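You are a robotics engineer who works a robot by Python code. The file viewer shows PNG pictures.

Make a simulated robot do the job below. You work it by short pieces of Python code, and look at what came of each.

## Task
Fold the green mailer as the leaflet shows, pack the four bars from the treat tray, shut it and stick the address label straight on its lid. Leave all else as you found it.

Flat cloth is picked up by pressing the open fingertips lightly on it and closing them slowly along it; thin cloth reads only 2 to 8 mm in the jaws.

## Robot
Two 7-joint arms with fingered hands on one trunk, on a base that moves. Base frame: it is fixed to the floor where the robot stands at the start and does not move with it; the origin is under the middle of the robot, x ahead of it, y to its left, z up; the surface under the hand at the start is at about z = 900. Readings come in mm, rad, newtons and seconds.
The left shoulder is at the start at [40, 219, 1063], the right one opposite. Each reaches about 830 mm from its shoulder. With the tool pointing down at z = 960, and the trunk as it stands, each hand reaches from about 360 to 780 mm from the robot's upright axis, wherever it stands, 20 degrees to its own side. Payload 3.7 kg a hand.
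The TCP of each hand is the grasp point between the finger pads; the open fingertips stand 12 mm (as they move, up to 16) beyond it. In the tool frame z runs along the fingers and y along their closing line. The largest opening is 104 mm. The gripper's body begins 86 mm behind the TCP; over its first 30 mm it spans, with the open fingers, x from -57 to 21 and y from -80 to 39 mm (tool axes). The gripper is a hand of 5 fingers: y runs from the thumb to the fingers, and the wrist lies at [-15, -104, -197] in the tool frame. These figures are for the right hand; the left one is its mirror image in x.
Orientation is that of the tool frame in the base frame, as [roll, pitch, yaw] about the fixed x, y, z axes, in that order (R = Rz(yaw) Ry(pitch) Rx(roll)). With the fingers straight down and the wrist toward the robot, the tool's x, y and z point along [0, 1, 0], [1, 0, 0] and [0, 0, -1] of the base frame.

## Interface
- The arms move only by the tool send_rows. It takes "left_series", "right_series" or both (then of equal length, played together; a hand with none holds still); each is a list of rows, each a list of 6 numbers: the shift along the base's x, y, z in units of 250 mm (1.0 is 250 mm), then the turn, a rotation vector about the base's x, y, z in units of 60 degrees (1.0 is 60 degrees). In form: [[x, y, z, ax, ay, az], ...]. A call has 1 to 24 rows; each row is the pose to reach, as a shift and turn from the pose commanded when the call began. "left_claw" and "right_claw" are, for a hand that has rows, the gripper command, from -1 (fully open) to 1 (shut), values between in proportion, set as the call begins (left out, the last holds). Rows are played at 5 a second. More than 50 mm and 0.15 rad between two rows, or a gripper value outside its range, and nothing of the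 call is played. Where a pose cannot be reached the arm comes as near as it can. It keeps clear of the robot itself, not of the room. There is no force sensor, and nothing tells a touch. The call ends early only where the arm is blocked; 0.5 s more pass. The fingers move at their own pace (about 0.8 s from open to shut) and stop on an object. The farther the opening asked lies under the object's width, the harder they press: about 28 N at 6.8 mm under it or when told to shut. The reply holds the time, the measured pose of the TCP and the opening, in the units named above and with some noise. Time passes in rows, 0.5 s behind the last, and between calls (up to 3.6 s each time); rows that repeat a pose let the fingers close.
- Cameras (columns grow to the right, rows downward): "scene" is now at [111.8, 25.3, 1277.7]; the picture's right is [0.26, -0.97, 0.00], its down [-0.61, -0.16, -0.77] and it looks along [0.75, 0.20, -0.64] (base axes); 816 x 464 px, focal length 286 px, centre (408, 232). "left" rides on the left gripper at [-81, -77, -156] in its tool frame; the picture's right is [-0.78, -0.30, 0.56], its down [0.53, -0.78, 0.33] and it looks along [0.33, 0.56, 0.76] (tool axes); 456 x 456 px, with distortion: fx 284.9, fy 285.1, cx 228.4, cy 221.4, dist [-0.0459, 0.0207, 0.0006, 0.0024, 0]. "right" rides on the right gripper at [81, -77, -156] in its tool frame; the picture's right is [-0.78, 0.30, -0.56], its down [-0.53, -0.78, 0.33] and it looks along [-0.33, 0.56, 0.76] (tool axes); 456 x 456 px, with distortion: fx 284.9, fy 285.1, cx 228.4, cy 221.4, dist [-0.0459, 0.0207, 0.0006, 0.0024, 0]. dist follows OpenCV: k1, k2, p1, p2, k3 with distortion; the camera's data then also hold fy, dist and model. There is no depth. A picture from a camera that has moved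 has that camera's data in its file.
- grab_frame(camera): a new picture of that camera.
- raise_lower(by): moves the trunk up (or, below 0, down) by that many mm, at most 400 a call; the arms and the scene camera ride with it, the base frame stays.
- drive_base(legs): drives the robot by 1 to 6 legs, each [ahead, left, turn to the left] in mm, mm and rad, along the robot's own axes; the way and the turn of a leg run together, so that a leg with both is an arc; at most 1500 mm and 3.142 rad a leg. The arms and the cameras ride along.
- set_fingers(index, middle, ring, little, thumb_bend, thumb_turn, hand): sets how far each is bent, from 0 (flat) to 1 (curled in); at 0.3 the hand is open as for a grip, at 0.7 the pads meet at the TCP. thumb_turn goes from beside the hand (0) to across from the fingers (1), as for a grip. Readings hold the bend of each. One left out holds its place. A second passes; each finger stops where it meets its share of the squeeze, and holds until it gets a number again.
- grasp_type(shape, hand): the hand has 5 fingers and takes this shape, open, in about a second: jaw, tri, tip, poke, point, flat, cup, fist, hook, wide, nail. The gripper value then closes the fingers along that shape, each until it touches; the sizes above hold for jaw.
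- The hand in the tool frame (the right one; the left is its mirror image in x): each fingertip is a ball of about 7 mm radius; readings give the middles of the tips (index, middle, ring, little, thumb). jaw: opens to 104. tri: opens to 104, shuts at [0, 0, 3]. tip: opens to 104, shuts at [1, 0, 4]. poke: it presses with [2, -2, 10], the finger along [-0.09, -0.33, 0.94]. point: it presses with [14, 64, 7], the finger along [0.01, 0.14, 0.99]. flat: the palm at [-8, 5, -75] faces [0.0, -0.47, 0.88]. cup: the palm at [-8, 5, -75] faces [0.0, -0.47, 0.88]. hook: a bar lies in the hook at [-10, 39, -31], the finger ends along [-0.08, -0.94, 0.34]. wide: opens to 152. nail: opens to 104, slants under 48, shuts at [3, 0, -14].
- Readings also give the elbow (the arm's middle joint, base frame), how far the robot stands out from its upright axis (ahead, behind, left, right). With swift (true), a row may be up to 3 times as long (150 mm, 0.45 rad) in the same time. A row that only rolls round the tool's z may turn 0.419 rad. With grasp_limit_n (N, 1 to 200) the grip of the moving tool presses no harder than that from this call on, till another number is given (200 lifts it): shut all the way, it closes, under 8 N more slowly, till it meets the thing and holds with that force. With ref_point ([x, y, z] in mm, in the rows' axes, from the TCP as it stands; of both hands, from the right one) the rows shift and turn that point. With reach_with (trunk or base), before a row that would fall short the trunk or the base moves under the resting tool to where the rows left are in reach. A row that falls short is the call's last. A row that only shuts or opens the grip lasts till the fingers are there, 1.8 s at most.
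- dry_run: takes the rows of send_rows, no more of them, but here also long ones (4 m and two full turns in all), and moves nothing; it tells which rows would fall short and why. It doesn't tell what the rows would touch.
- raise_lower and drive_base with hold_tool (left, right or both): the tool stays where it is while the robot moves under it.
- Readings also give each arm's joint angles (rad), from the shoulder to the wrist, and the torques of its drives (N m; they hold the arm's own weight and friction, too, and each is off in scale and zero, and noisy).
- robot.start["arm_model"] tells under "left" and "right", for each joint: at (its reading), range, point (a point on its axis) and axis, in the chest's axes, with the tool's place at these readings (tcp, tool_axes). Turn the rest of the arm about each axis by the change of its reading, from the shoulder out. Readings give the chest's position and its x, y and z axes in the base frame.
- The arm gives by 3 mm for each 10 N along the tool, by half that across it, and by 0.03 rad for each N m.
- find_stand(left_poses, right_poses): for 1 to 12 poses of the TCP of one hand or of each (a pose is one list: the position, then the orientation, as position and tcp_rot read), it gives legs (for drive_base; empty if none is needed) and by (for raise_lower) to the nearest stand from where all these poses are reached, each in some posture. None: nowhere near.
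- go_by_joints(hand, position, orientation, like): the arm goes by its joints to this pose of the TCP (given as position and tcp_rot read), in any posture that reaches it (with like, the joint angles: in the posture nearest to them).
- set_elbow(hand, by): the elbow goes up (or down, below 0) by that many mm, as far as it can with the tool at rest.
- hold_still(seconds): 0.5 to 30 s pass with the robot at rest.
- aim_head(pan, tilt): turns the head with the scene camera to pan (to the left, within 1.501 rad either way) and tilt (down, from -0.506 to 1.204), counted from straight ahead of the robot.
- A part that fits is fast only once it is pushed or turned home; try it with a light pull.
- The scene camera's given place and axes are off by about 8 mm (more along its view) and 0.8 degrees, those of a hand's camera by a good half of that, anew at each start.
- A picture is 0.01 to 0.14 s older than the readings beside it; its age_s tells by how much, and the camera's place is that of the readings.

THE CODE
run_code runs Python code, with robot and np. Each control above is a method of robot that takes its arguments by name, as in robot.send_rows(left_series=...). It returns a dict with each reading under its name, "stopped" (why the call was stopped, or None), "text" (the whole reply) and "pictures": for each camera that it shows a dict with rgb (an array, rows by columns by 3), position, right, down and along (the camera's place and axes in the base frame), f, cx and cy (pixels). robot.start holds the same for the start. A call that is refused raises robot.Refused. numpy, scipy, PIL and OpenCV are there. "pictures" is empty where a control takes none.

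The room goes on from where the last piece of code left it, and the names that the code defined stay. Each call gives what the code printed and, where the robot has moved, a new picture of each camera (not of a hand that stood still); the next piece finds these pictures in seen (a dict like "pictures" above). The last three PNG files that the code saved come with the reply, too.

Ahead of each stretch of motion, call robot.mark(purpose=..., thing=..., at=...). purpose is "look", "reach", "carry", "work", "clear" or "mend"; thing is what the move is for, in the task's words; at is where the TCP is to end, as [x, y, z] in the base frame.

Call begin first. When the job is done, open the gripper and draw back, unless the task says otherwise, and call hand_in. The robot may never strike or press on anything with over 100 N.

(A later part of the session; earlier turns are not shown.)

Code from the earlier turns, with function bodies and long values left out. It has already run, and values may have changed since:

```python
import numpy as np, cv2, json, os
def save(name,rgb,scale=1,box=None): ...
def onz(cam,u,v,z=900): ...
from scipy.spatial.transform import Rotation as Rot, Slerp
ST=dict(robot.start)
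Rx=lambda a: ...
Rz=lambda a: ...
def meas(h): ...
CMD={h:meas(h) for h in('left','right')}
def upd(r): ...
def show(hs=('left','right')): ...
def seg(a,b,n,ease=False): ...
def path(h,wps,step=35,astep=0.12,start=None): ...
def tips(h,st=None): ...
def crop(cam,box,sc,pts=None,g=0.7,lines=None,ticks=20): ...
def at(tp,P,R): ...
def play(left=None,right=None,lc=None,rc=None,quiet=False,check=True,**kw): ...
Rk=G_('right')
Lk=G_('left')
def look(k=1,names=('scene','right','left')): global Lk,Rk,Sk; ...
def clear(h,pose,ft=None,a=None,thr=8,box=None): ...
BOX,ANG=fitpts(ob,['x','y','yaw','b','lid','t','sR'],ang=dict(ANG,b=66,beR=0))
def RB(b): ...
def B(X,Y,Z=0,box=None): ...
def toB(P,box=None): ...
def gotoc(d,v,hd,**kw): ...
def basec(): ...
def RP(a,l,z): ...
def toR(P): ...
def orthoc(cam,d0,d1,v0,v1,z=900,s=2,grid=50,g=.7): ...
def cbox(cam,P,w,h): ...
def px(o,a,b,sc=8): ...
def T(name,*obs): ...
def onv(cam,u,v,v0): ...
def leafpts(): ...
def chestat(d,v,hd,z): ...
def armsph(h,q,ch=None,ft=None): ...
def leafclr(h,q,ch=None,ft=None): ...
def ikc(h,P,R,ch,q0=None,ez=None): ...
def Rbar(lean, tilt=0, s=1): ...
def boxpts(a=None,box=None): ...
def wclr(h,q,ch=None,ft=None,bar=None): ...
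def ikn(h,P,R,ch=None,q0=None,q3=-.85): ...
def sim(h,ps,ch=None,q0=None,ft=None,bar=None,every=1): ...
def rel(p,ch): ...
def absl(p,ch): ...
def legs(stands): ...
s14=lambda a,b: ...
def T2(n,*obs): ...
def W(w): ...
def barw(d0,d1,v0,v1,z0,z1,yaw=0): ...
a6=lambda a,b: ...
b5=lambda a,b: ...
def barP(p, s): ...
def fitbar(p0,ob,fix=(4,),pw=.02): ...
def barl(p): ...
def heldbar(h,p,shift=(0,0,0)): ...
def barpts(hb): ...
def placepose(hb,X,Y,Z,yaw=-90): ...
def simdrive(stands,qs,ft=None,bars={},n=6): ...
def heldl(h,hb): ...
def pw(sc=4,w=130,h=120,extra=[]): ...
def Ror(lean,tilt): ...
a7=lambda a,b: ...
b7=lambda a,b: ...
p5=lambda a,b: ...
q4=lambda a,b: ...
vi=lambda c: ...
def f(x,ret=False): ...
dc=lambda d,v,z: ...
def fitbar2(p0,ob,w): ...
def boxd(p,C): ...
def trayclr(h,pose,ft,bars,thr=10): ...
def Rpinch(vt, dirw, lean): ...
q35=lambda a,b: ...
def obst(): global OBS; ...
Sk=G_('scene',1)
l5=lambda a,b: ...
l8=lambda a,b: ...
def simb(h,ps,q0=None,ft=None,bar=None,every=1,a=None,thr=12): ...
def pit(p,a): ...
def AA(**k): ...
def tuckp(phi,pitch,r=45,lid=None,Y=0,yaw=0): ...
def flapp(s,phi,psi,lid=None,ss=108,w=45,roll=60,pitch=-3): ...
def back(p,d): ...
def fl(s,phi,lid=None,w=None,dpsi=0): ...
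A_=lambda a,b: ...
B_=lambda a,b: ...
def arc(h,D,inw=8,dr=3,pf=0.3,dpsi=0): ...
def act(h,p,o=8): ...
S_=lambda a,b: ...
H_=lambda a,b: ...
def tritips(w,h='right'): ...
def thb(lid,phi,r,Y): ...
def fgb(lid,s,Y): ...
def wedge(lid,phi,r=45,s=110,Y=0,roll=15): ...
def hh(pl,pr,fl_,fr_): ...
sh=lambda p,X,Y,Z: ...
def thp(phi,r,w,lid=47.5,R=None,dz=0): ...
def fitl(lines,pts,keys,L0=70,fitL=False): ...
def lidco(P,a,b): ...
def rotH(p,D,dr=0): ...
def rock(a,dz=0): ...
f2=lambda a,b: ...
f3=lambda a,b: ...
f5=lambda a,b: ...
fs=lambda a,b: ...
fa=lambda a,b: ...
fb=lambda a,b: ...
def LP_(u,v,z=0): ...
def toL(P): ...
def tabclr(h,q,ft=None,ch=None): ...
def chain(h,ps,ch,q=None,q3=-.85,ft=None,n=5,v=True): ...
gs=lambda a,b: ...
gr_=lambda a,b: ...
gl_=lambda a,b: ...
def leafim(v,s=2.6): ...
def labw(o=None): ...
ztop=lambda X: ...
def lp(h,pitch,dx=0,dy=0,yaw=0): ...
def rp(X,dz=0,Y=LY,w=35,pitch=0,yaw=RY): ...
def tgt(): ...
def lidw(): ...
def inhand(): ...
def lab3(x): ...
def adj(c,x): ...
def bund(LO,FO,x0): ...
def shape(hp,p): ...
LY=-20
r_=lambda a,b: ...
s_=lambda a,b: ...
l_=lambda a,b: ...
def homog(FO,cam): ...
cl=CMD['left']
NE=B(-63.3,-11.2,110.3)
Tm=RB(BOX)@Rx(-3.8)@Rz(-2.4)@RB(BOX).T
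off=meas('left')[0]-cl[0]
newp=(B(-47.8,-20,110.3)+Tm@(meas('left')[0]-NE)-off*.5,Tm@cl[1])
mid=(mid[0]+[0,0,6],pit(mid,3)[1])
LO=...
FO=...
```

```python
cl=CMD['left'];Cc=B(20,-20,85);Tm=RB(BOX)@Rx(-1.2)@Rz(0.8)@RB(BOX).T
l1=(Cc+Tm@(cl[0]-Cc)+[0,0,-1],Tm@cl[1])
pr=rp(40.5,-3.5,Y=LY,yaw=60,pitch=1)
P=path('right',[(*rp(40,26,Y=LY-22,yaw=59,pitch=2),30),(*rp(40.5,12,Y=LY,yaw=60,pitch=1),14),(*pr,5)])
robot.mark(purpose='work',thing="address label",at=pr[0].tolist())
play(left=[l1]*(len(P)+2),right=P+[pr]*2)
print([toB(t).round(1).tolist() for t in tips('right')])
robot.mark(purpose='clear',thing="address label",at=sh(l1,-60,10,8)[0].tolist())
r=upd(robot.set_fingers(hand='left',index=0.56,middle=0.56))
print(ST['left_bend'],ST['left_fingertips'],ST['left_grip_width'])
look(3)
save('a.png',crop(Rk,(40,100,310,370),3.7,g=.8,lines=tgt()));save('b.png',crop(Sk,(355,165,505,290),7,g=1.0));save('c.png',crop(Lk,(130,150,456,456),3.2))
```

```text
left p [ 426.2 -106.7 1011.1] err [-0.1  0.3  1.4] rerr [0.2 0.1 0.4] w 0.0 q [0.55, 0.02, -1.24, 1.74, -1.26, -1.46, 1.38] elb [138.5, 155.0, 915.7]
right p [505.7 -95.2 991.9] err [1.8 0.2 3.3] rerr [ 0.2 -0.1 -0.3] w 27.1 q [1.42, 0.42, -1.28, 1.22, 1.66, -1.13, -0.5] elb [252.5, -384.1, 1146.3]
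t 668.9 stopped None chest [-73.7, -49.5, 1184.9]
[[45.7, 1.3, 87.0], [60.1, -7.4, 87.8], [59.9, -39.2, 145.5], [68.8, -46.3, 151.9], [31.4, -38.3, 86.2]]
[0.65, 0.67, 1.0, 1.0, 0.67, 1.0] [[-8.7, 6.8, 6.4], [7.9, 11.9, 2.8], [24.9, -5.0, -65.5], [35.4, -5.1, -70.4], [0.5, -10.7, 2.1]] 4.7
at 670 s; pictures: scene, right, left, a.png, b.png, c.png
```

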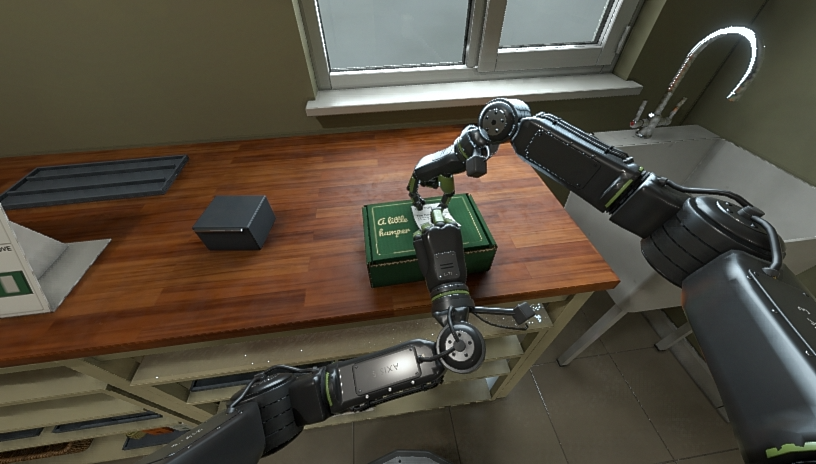

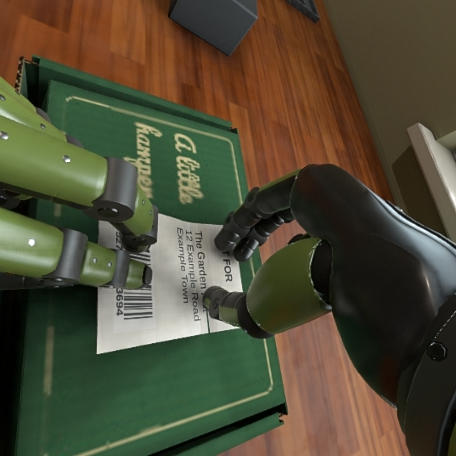

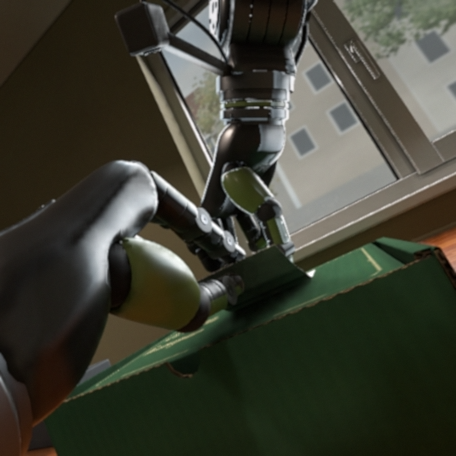

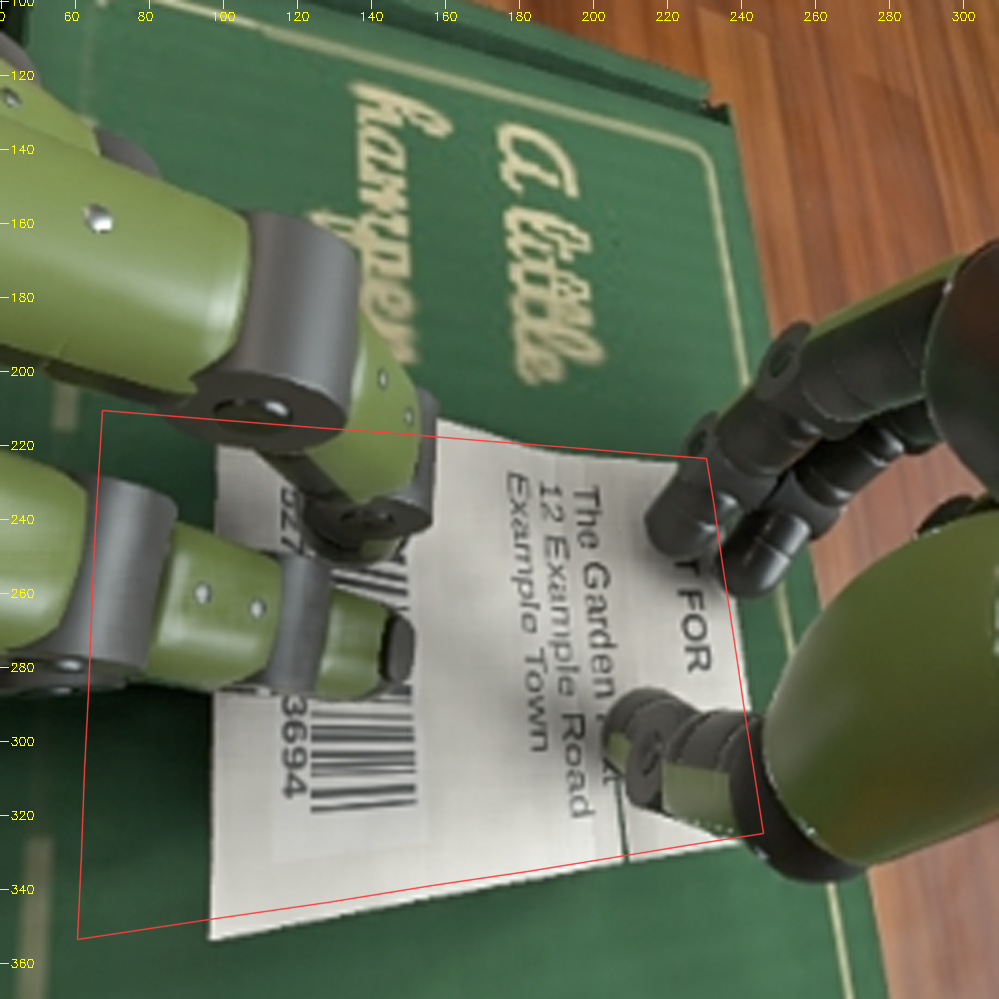

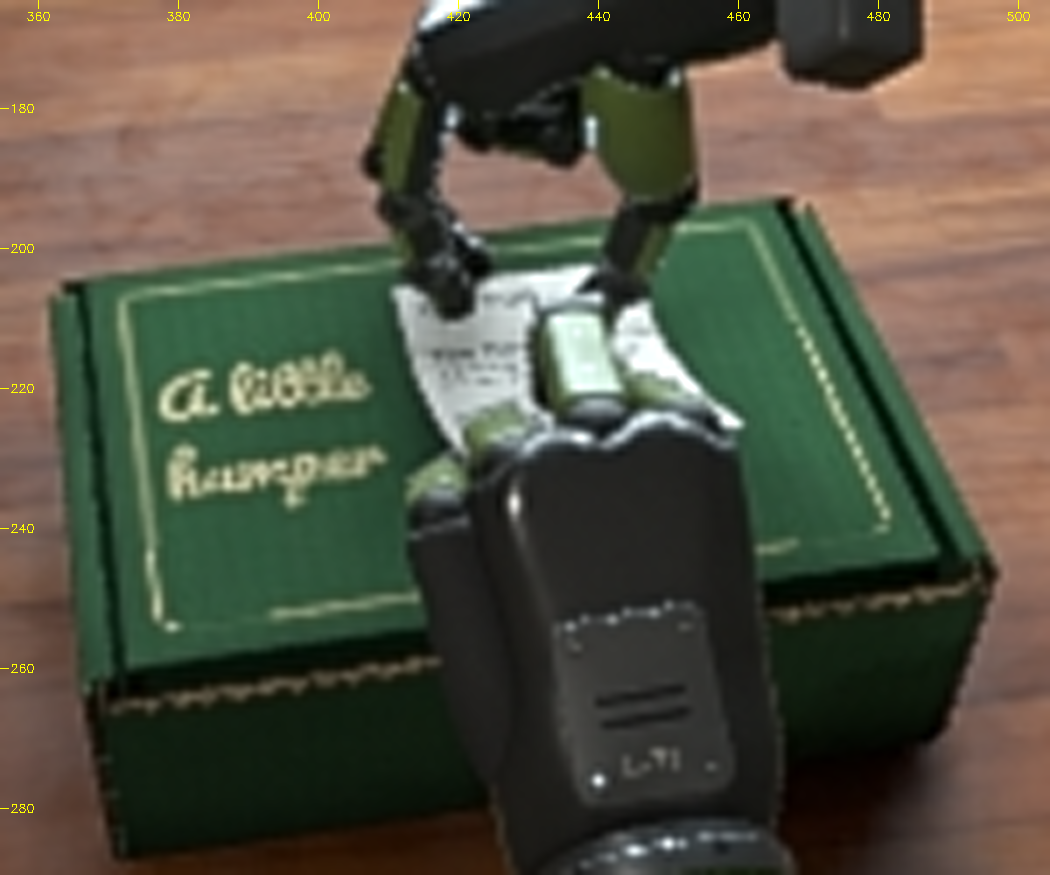

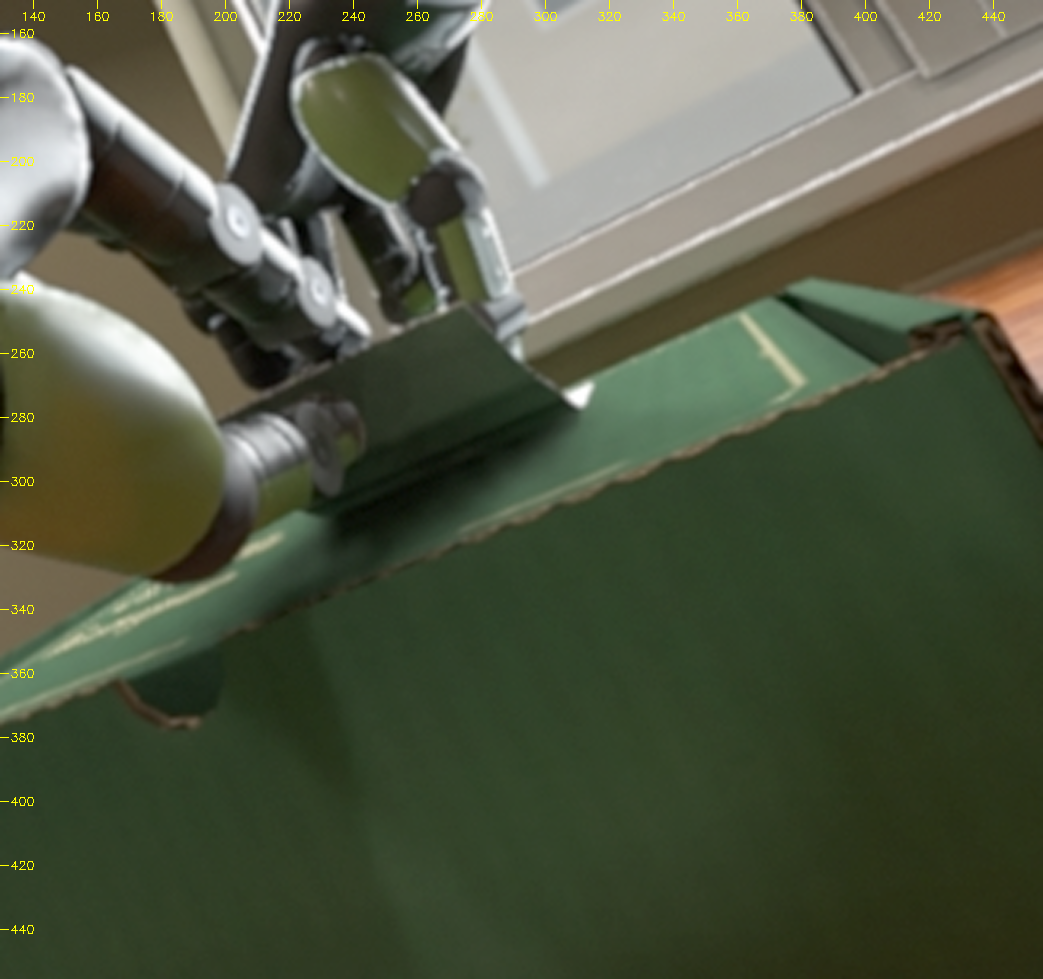

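```python
r=upd(robot.set_fingers(hand='left',index=0.55,middle=0.55))
print(ST['left_bend'],ST['left_fingertips'],ST['left_grip_width']);show()
look(3)
save('a.png',crop(Rk,(40,100,310,370),3.7,g=.8,lines=tgt()));save('c.png',crop(Lk,(130,150,456,456),3.2))
```

```text
[0.57, 0.57, 1.0, 1.0, 0.65, 1.0] [[-5.0, 16.5, 7.0], [10.6, 23.5, 4.1], [24.9, -5.0, -65.5], [35.4, -5.1, -70.4], [0.5, -10.7, 2.1]] 12.0
left p [ 426.2 -106.9 1011.2] err [-0.1  0.1  1.5] rerr [0.1 0.1 0.1] w 12.0 q [0.55, 0.02, -1.24, 1.74, -1.26, -1.46, 1.38] elb [138.5, 155.0, 915.7]
right p [505.6 -95.4 992. ] err [ 1.7 -0.   3.4] rerr [ 0.1 -0.  -0.3] w 25.3 q [1.42, 0.42, -1.28, 1.22, 1.66, -1.13, -0.5] elb [252.5, -384.1, 1146.3]
t 671.4 stopped None chest [-73.7, -49.6, 1184.9]
at 671 s; pictures: scene, left, a.png, c.png
```

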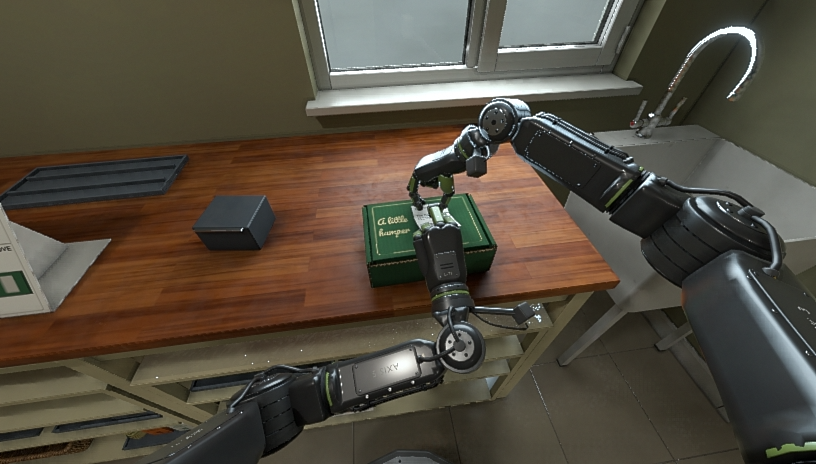

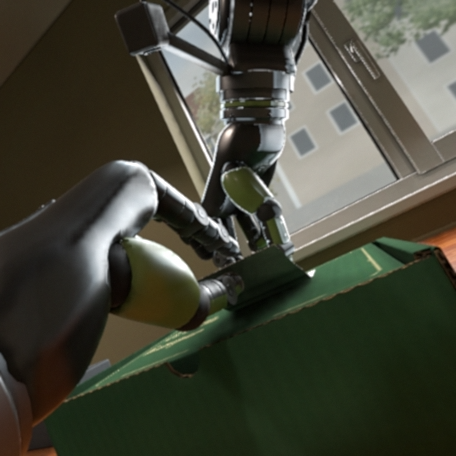

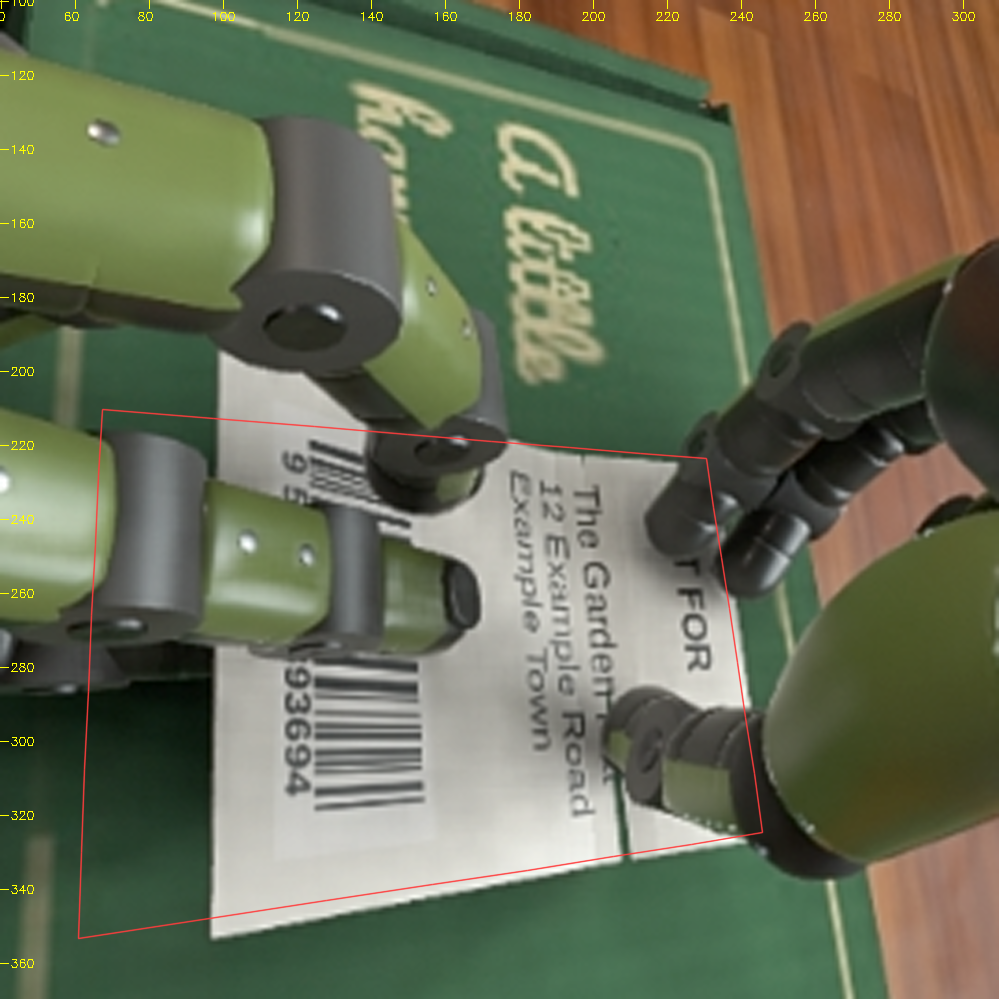

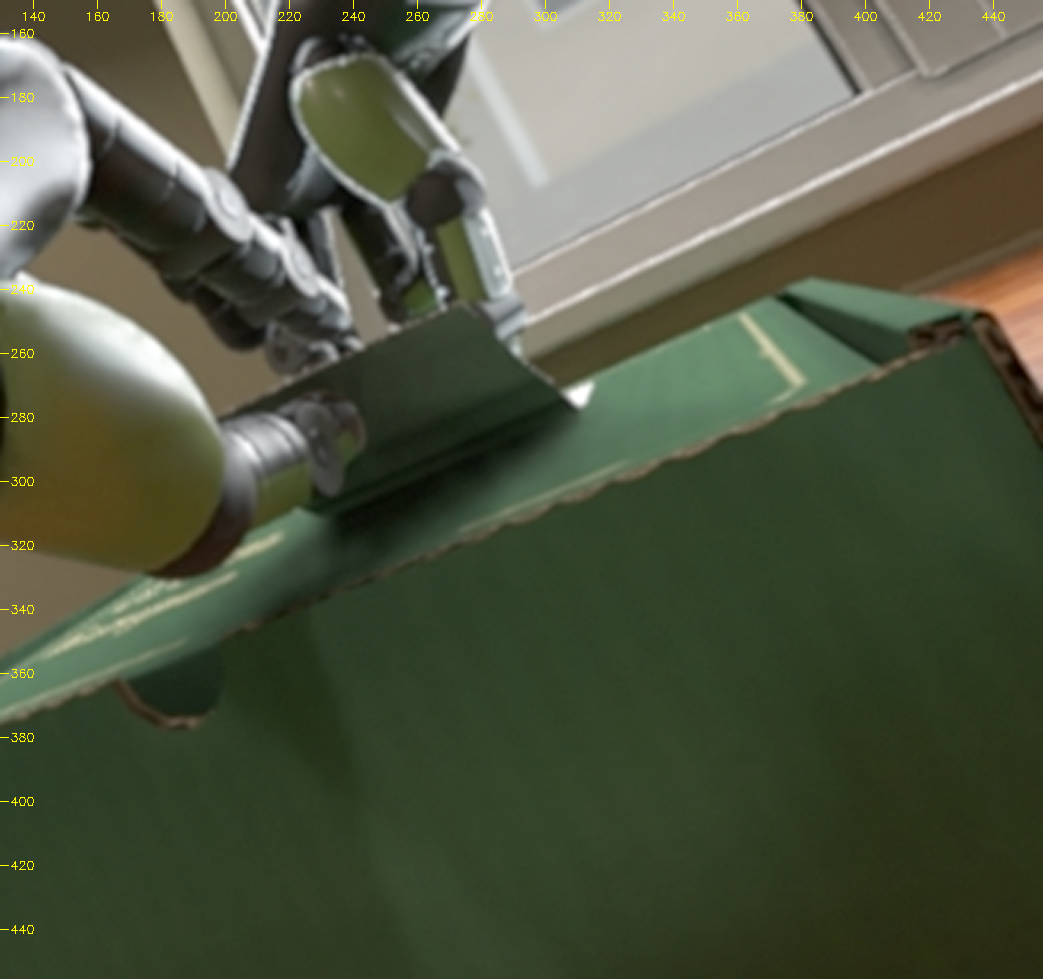

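```python
cl=CMD['left']
play(left=[sh(cl,-4,0,-.5),sh(cl,-8,0,-1)])
show(['right']);print(ST['left_fingertips'])
look(3)
save('a.png',crop(Rk,(40,100,310,370),3.7,g=.8,lines=tgt()));save('c.png',crop(Lk,(130,150,456,456),3.2))
```

```text
left p [ 420.6 -107.4 1010.4] err [2.2 0.9 1.7] rerr [0.1 0.1 0.2] w 14.0 q [0.54, 0.02, -1.25, 1.75, -1.28, -1.48, 1.38] elb [135.9, 155.6, 918.2]
t 672.3 stopped None chest [-74.2, -48.4, 1185.7]
right p [505.9 -94.8 991.5] err [2.  0.6 2.9] rerr [ 0.2 -0.1 -0.3] w 26.3 q [1.42, 0.42, -1.28, 1.22, 1.66, -1.13, -0.5] elb [252.5, -384.1, 1146.3]
t 672.3 stopped None chest [-74.2, -48.4, 1185.7]
[[-5.0, 16.7, 6.8], [10.5, 25.9, 4.0], [24.9, -5.0, -65.5], [35.4, -5.1, -70.4], [1.3, -11.1, 3.4]]
at 672 s; pictures: scene, left, a.png, c.png
```

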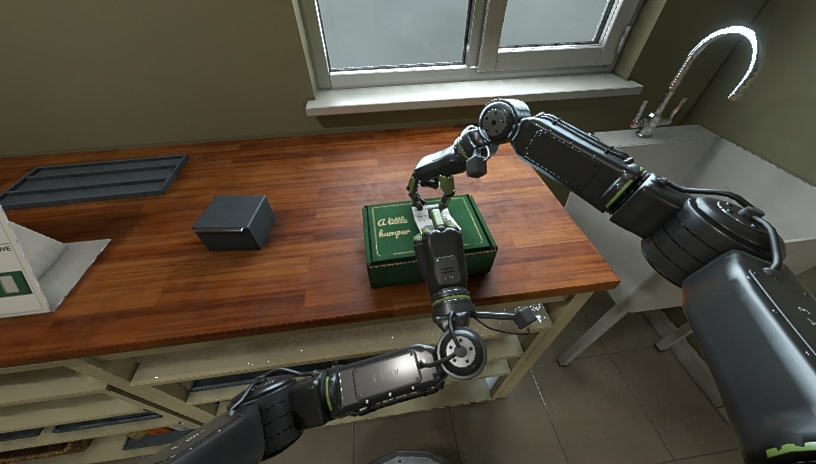

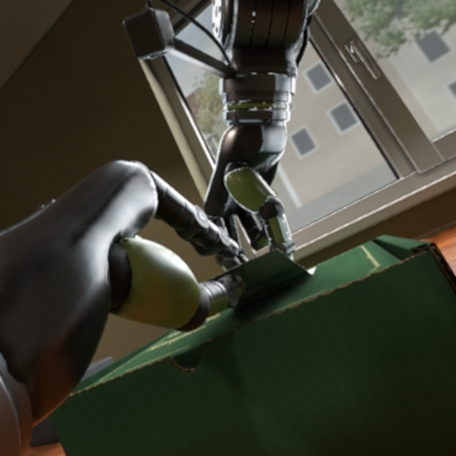

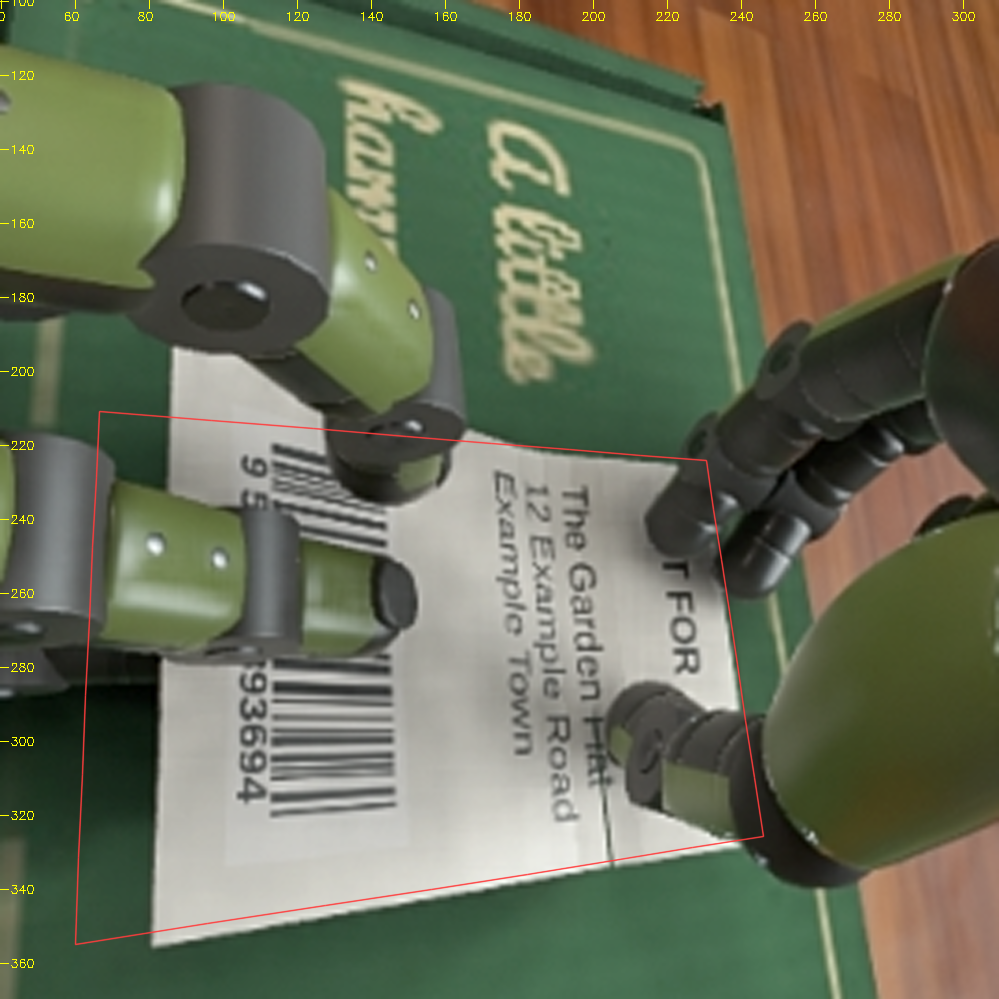

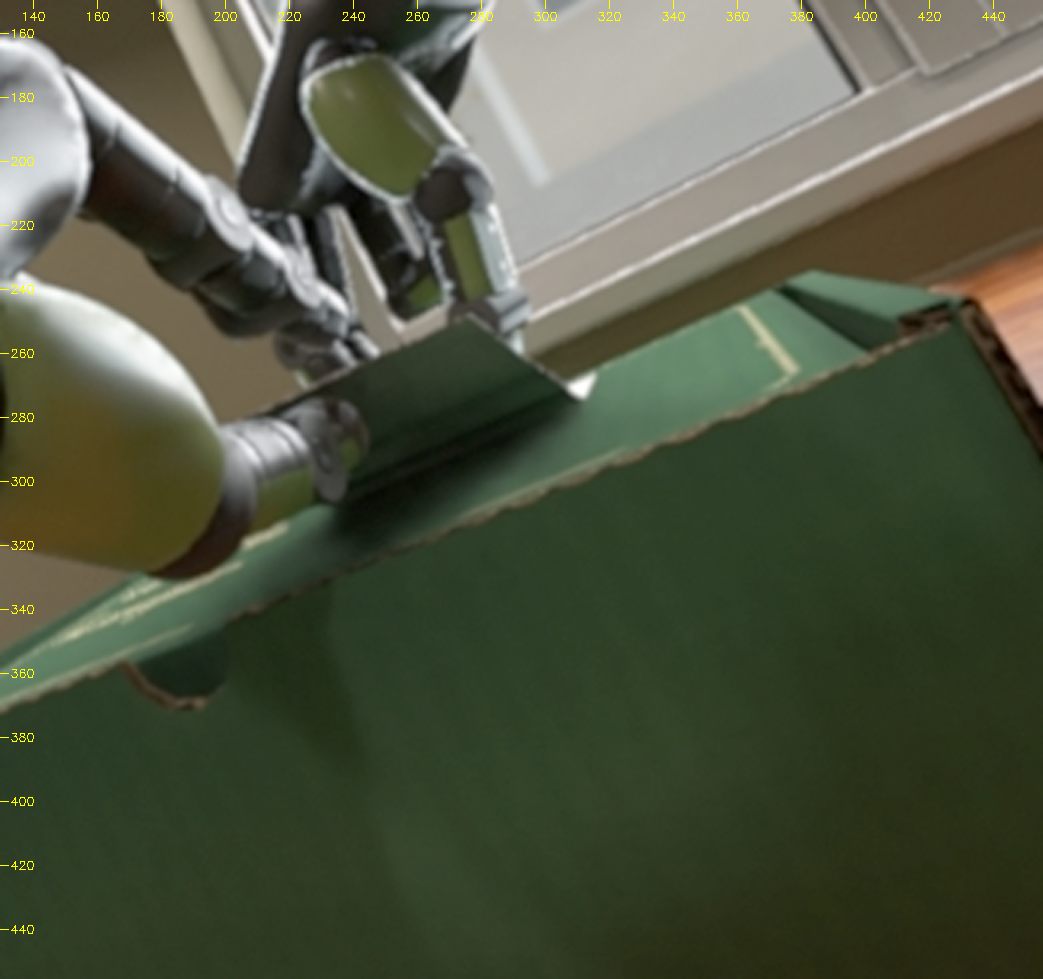

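```python
cl=CMD['left'];ftl=np.array(ST['left_fingertips']);bp=np.array([1,-4.3,4.])
c0=sh(cl,3.5,0,0);BP=c0[0]+c0[1]@bp;ax=RB(BOX)@np.array([np.cos(np.radians(21)),0,-np.sin(np.radians(21))])
print(toB(BP),toB(BOX['c']+c0[1][:,2]))
def rollp(a):
    Rr=Rot.from_rotvec(ax*np.radians(a)).as_matrix();return at(bp,BP,Rr@c0[1])
for sgn in(1,-1):
    q=simb('left',[rollp(sgn*a) for a in(0,15,30,45,60)],None,ftl,None,1,thr=12);print(tabclr('left',q,ftl),hh(rollp(sgn*45),meas('right'),ftl,ST['right_fingertips']))
nrm=np.cross(ax,RB(BOX)@[0,1,0])
for a in(0,30,45,60): p=rollp(a);print(a,[round(float((p[0]+p[1]@t-BP)@nrm),1) for t in ftl[[0,1,4]]])
```

```text
[-40.4 -18.4 101.2] [ 0.9 -0.1 -0.4]
[-42. -19. 107.] e0 m0.27(2) sw425 q5,6=-1.5,-1.1 elb [-372.  256.  -16.]  | thenar/f:7 thumb/f:8 thumb/lid:10 thumb/t:11
[-43. -20. 106.] e0 m0.29(2) sw404 q5,6=-1.4,-0.9 elb [-387.  267.  -22.]  | thenar/f:8 thumb/f:9 thumb/lid:10
[-43. -21. 106.] e0 m0.35(2) sw383 q5,6=-1.2,-0.8 elb [-376.  284.  -23.]  | thenar/f:10 thumb/lid:11 thumb/f:11
[-43. -22. 105.] e0 m0.41(2) sw366 q5,6=-0.9,-0.8 elb [-354.  301.  -19.]  | thumb/lid:12
[-43. -22. 104.] e0 m0.46(2) sw353 q5,6=-0.6,-0.9 elb [-328.  310.  -11.]  | 
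(92, np.int64(154)) (38, 'middle', 'thenar')
[-42. -19. 107.] e0 m0.27(2) sw425 q5,6=-1.5,-1.1 elb [-372.  256.  -16.]  | thenar/f:7 thumb/f:8 thumb/lid:10 thumb/t:11
[-43. -18. 107.] e0 m0.14(2) sw446 q5,6=-1.7,-1.2 elb [-397.  221.  -11.]  | thenar/f:7 thumb/f:8 thumb/lid:10 thumb/t:12
[-43. -17. 106.] e0 m0.05(2) sw465 q5,6=-1.8,-1.3 elb [-400.  195.   -0.]  | thenar/f:9 thumb/f:10 thumb/lid:11
[-43. -16. 106.] e0 m0.00(2) sw481 q5,6=-1.7,-1.5 elb [-385.  177.   11.]  | littleP/f:10 little/f:11 thenar/f:11
[-43. -15. 105.] e0 m0.00(2) sw495 q5,6=-1.5,-1.7 elb [-350.  170.   26.]  | littleP/f:3 little/f:4
(82, np.int64(118)) (53, 'index', 'thenar')
0 [21.3, 29.5, -6.8]
30 [16.1, 31.3, -5.9]
45 [11.7, 29.0, -4.9]
60 [6.6, 24.7, -3.5]
at 672 s; pictures: none, as the robot has not moved
```

```python
robot.mark(purpose='mend',thing="address label",at=rollp(40)[0].tolist())
pr2=sh(CMD['right'],-1,0,-4)
PL=[c0,c0]+[rollp(a) for a in np.linspace(0,40,8)[1:]]
play(left=PL,right=[seg(CMD['right'],pr2,2)[0]]+[pr2]*(len(PL)-1))
print(ST['left_fingertips'],ST['left_bend'],[toB(t).round(1).tolist() for t in tips('left')])
look(3)
save('a.png',crop(Rk,(40,100,310,370),3.7,g=.8,lines=tgt()));save('b.png',crop(Sk,(355,165,505,290),7,g=1.0));save('c.png',crop(Lk,(130,150,456,456),3.2))
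```

```text
left p [ 421.4 -110.  1006.9] err [-0.4  0.5 -0.6] rerr [-0.3  0.  -0.2] w 24.6 q [0.7, 0.23, -1.32, 1.97, -0.84, -1.26, 0.76] elb [174.4, 221.4, 950.0]
right p [503.5 -91.8 993.3] err [0.6 3.7 8.7] rerr [ 0.4 -0.4 -0.3] w 23.9 q [1.42, 0.42, -1.28, 1.23, 1.66, -1.13, -0.49] elb [251.8, -385.4, 1144.7]
t 674.6 stopped None chest [-74.9, -48.2, 1183.8]
[[-5.6, 27.8, 7.4], [10.5, 25.9, 4.0], [24.9, -5.0, -65.5], [35.4, -5.1, -70.4], [0.2, -10.8, 2.6]] [0.51, 0.55, 1.0, 1.0, 0.67, 1.0] [[-29.6, -42.2, 119.8], [-28.9, -27.9, 128.2], [-97.9, 5.0, 140.7], [-99.5, 13.8, 148.1], [-44.2, -14.6, 95.8]]
at 675 s; pictures: scene, left, a.png, b.png, c.png
```

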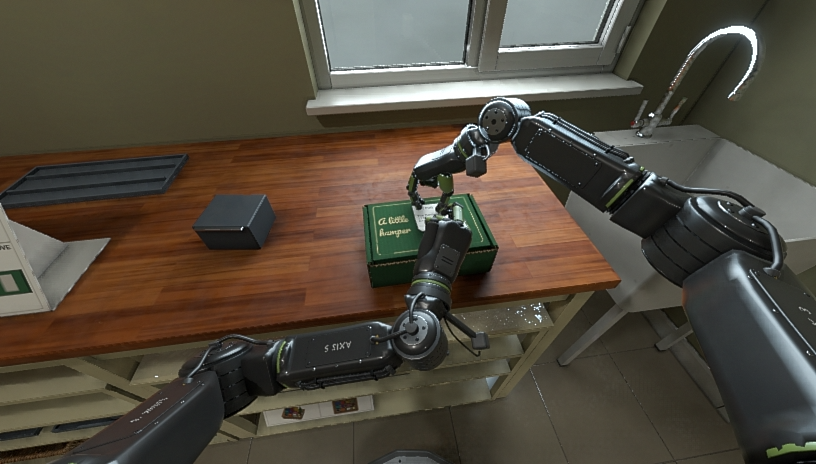

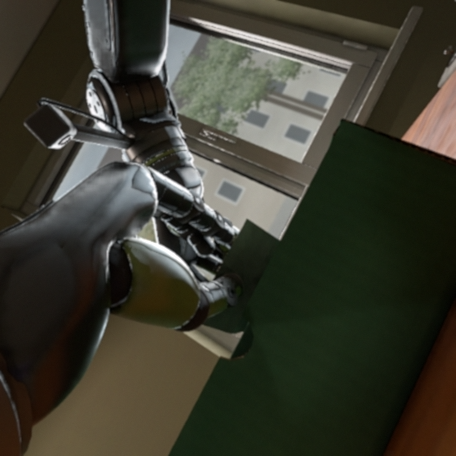

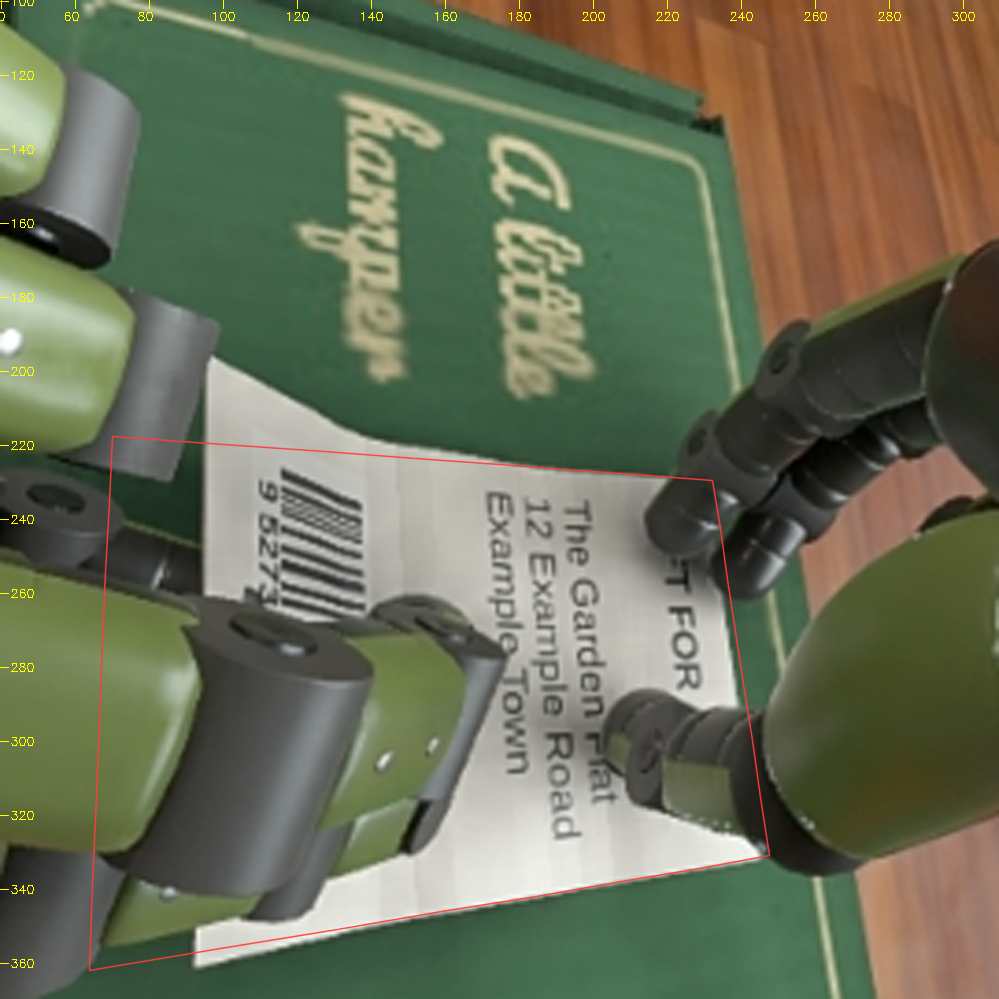

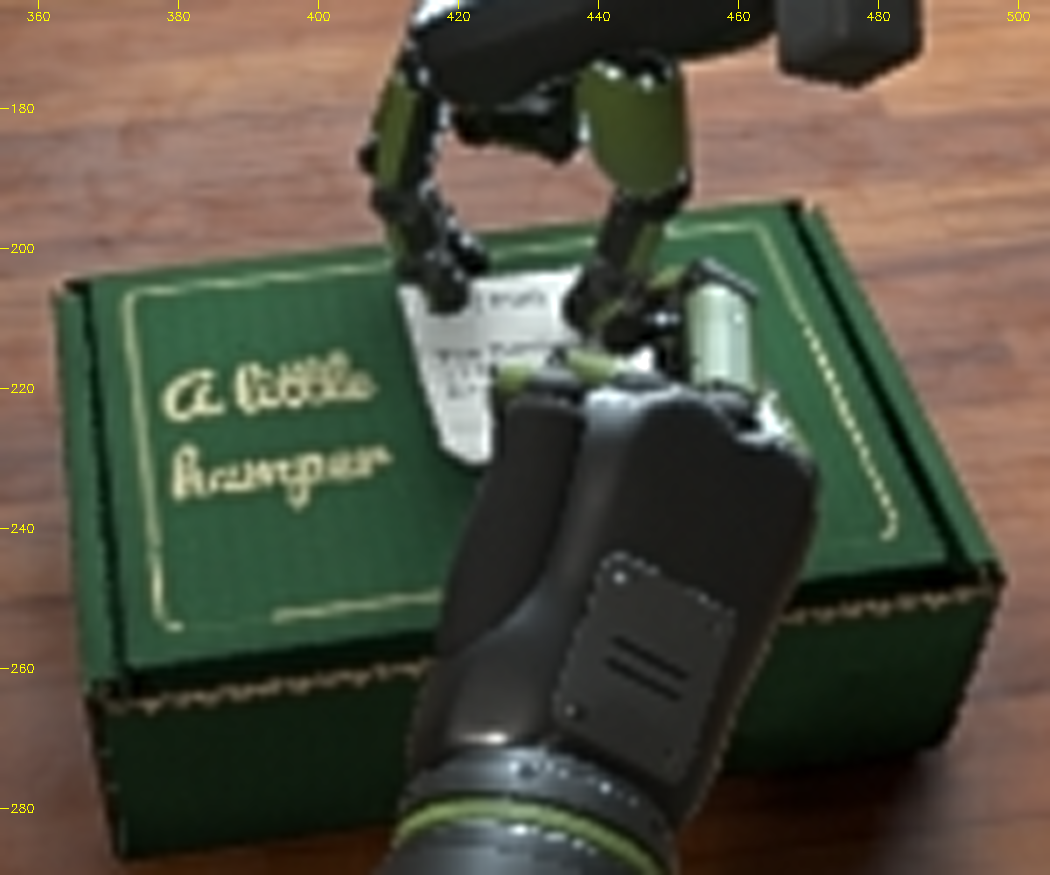

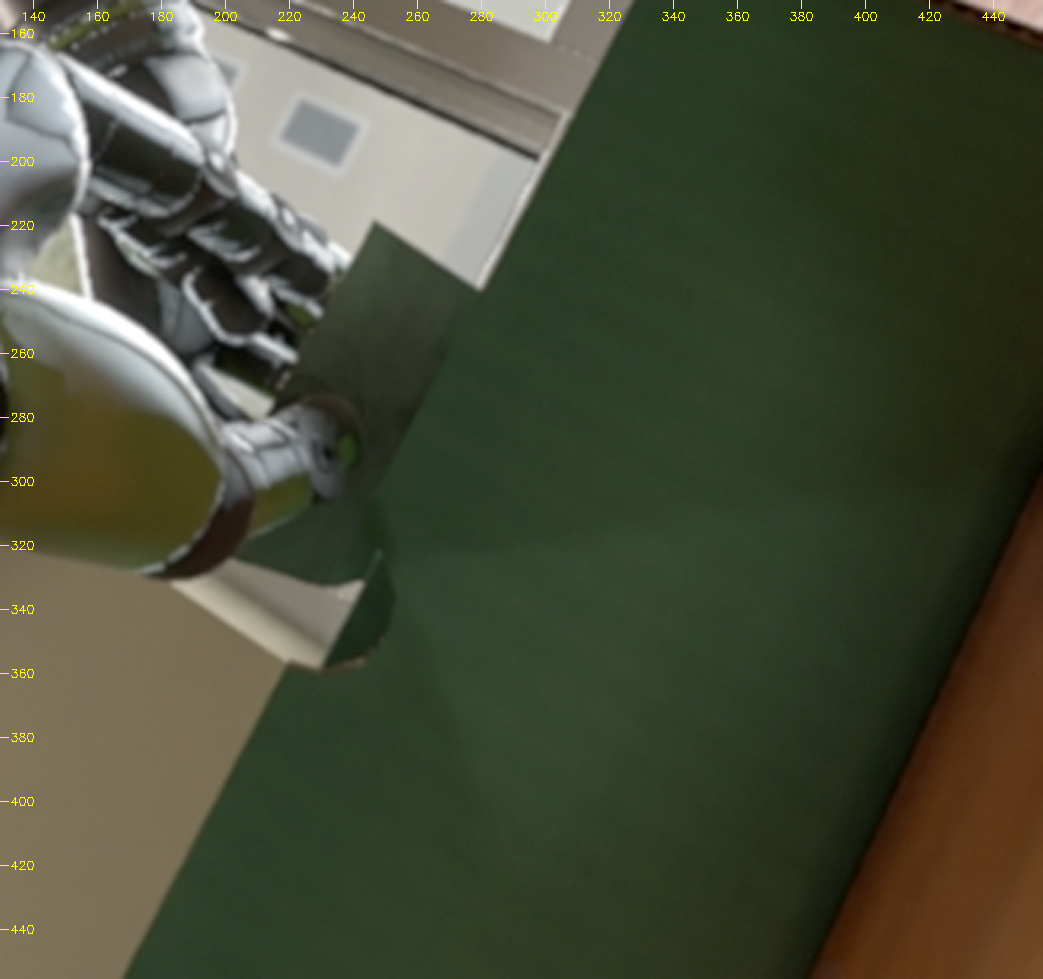

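```python
cl=CMD['left']
play(left=[sh(cl,-3.3,0,0),sh(cl,-6.6,0,0),sh(cl,-10,0,0)])
show(['right']);print(ST['left_fingertips'],[toB(t).round(1).tolist() for t in tips('left')])
look(3)
save('a.png',crop(Rk,(40,100,310,370),3.7,g=.8,lines=tgt()));save('c.png',crop(Lk,(130,150,456,456),3.2))
```

```text
left p [ 412.2 -111.4 1005.9] err [ 0.2  0.7 -1.6] rerr [-0.2  0.  -0.2] w 31.6 q [0.69, 0.23, -1.33, 2.0, -0.86, -1.28, 0.74] elb [169.6, 220.3, 944.8]
t 675.7 stopped None chest [-75.1, -47.6, 1183.3]
right p [502.4 -92.6 991.4] err [-0.5  2.9  6.8] rerr [ 0.3 -0.1 -0.3] w 27.2 q [1.42, 0.42, -1.28, 1.23, 1.66, -1.13, -0.49] elb [251.8, -385.4, 1144.7]
t 675.7 stopped None chest [-75.1, -47.6, 1183.3]
[[-6.1, 34.5, 7.1], [10.5, 25.9, 4.0], [24.9, -5.0, -65.5], [35.4, -5.1, -70.4], [-1.4, -11.0, 2.8]] [[-37.3, -46.4, 123.7], [-38.2, -27.8, 127.2], [-107.2, 5.1, 139.8], [-108.8, 13.8, 147.2], [-53.8, -15.7, 93.8]]
at 676 s; pictures: scene, right, left, a.png, c.png
```

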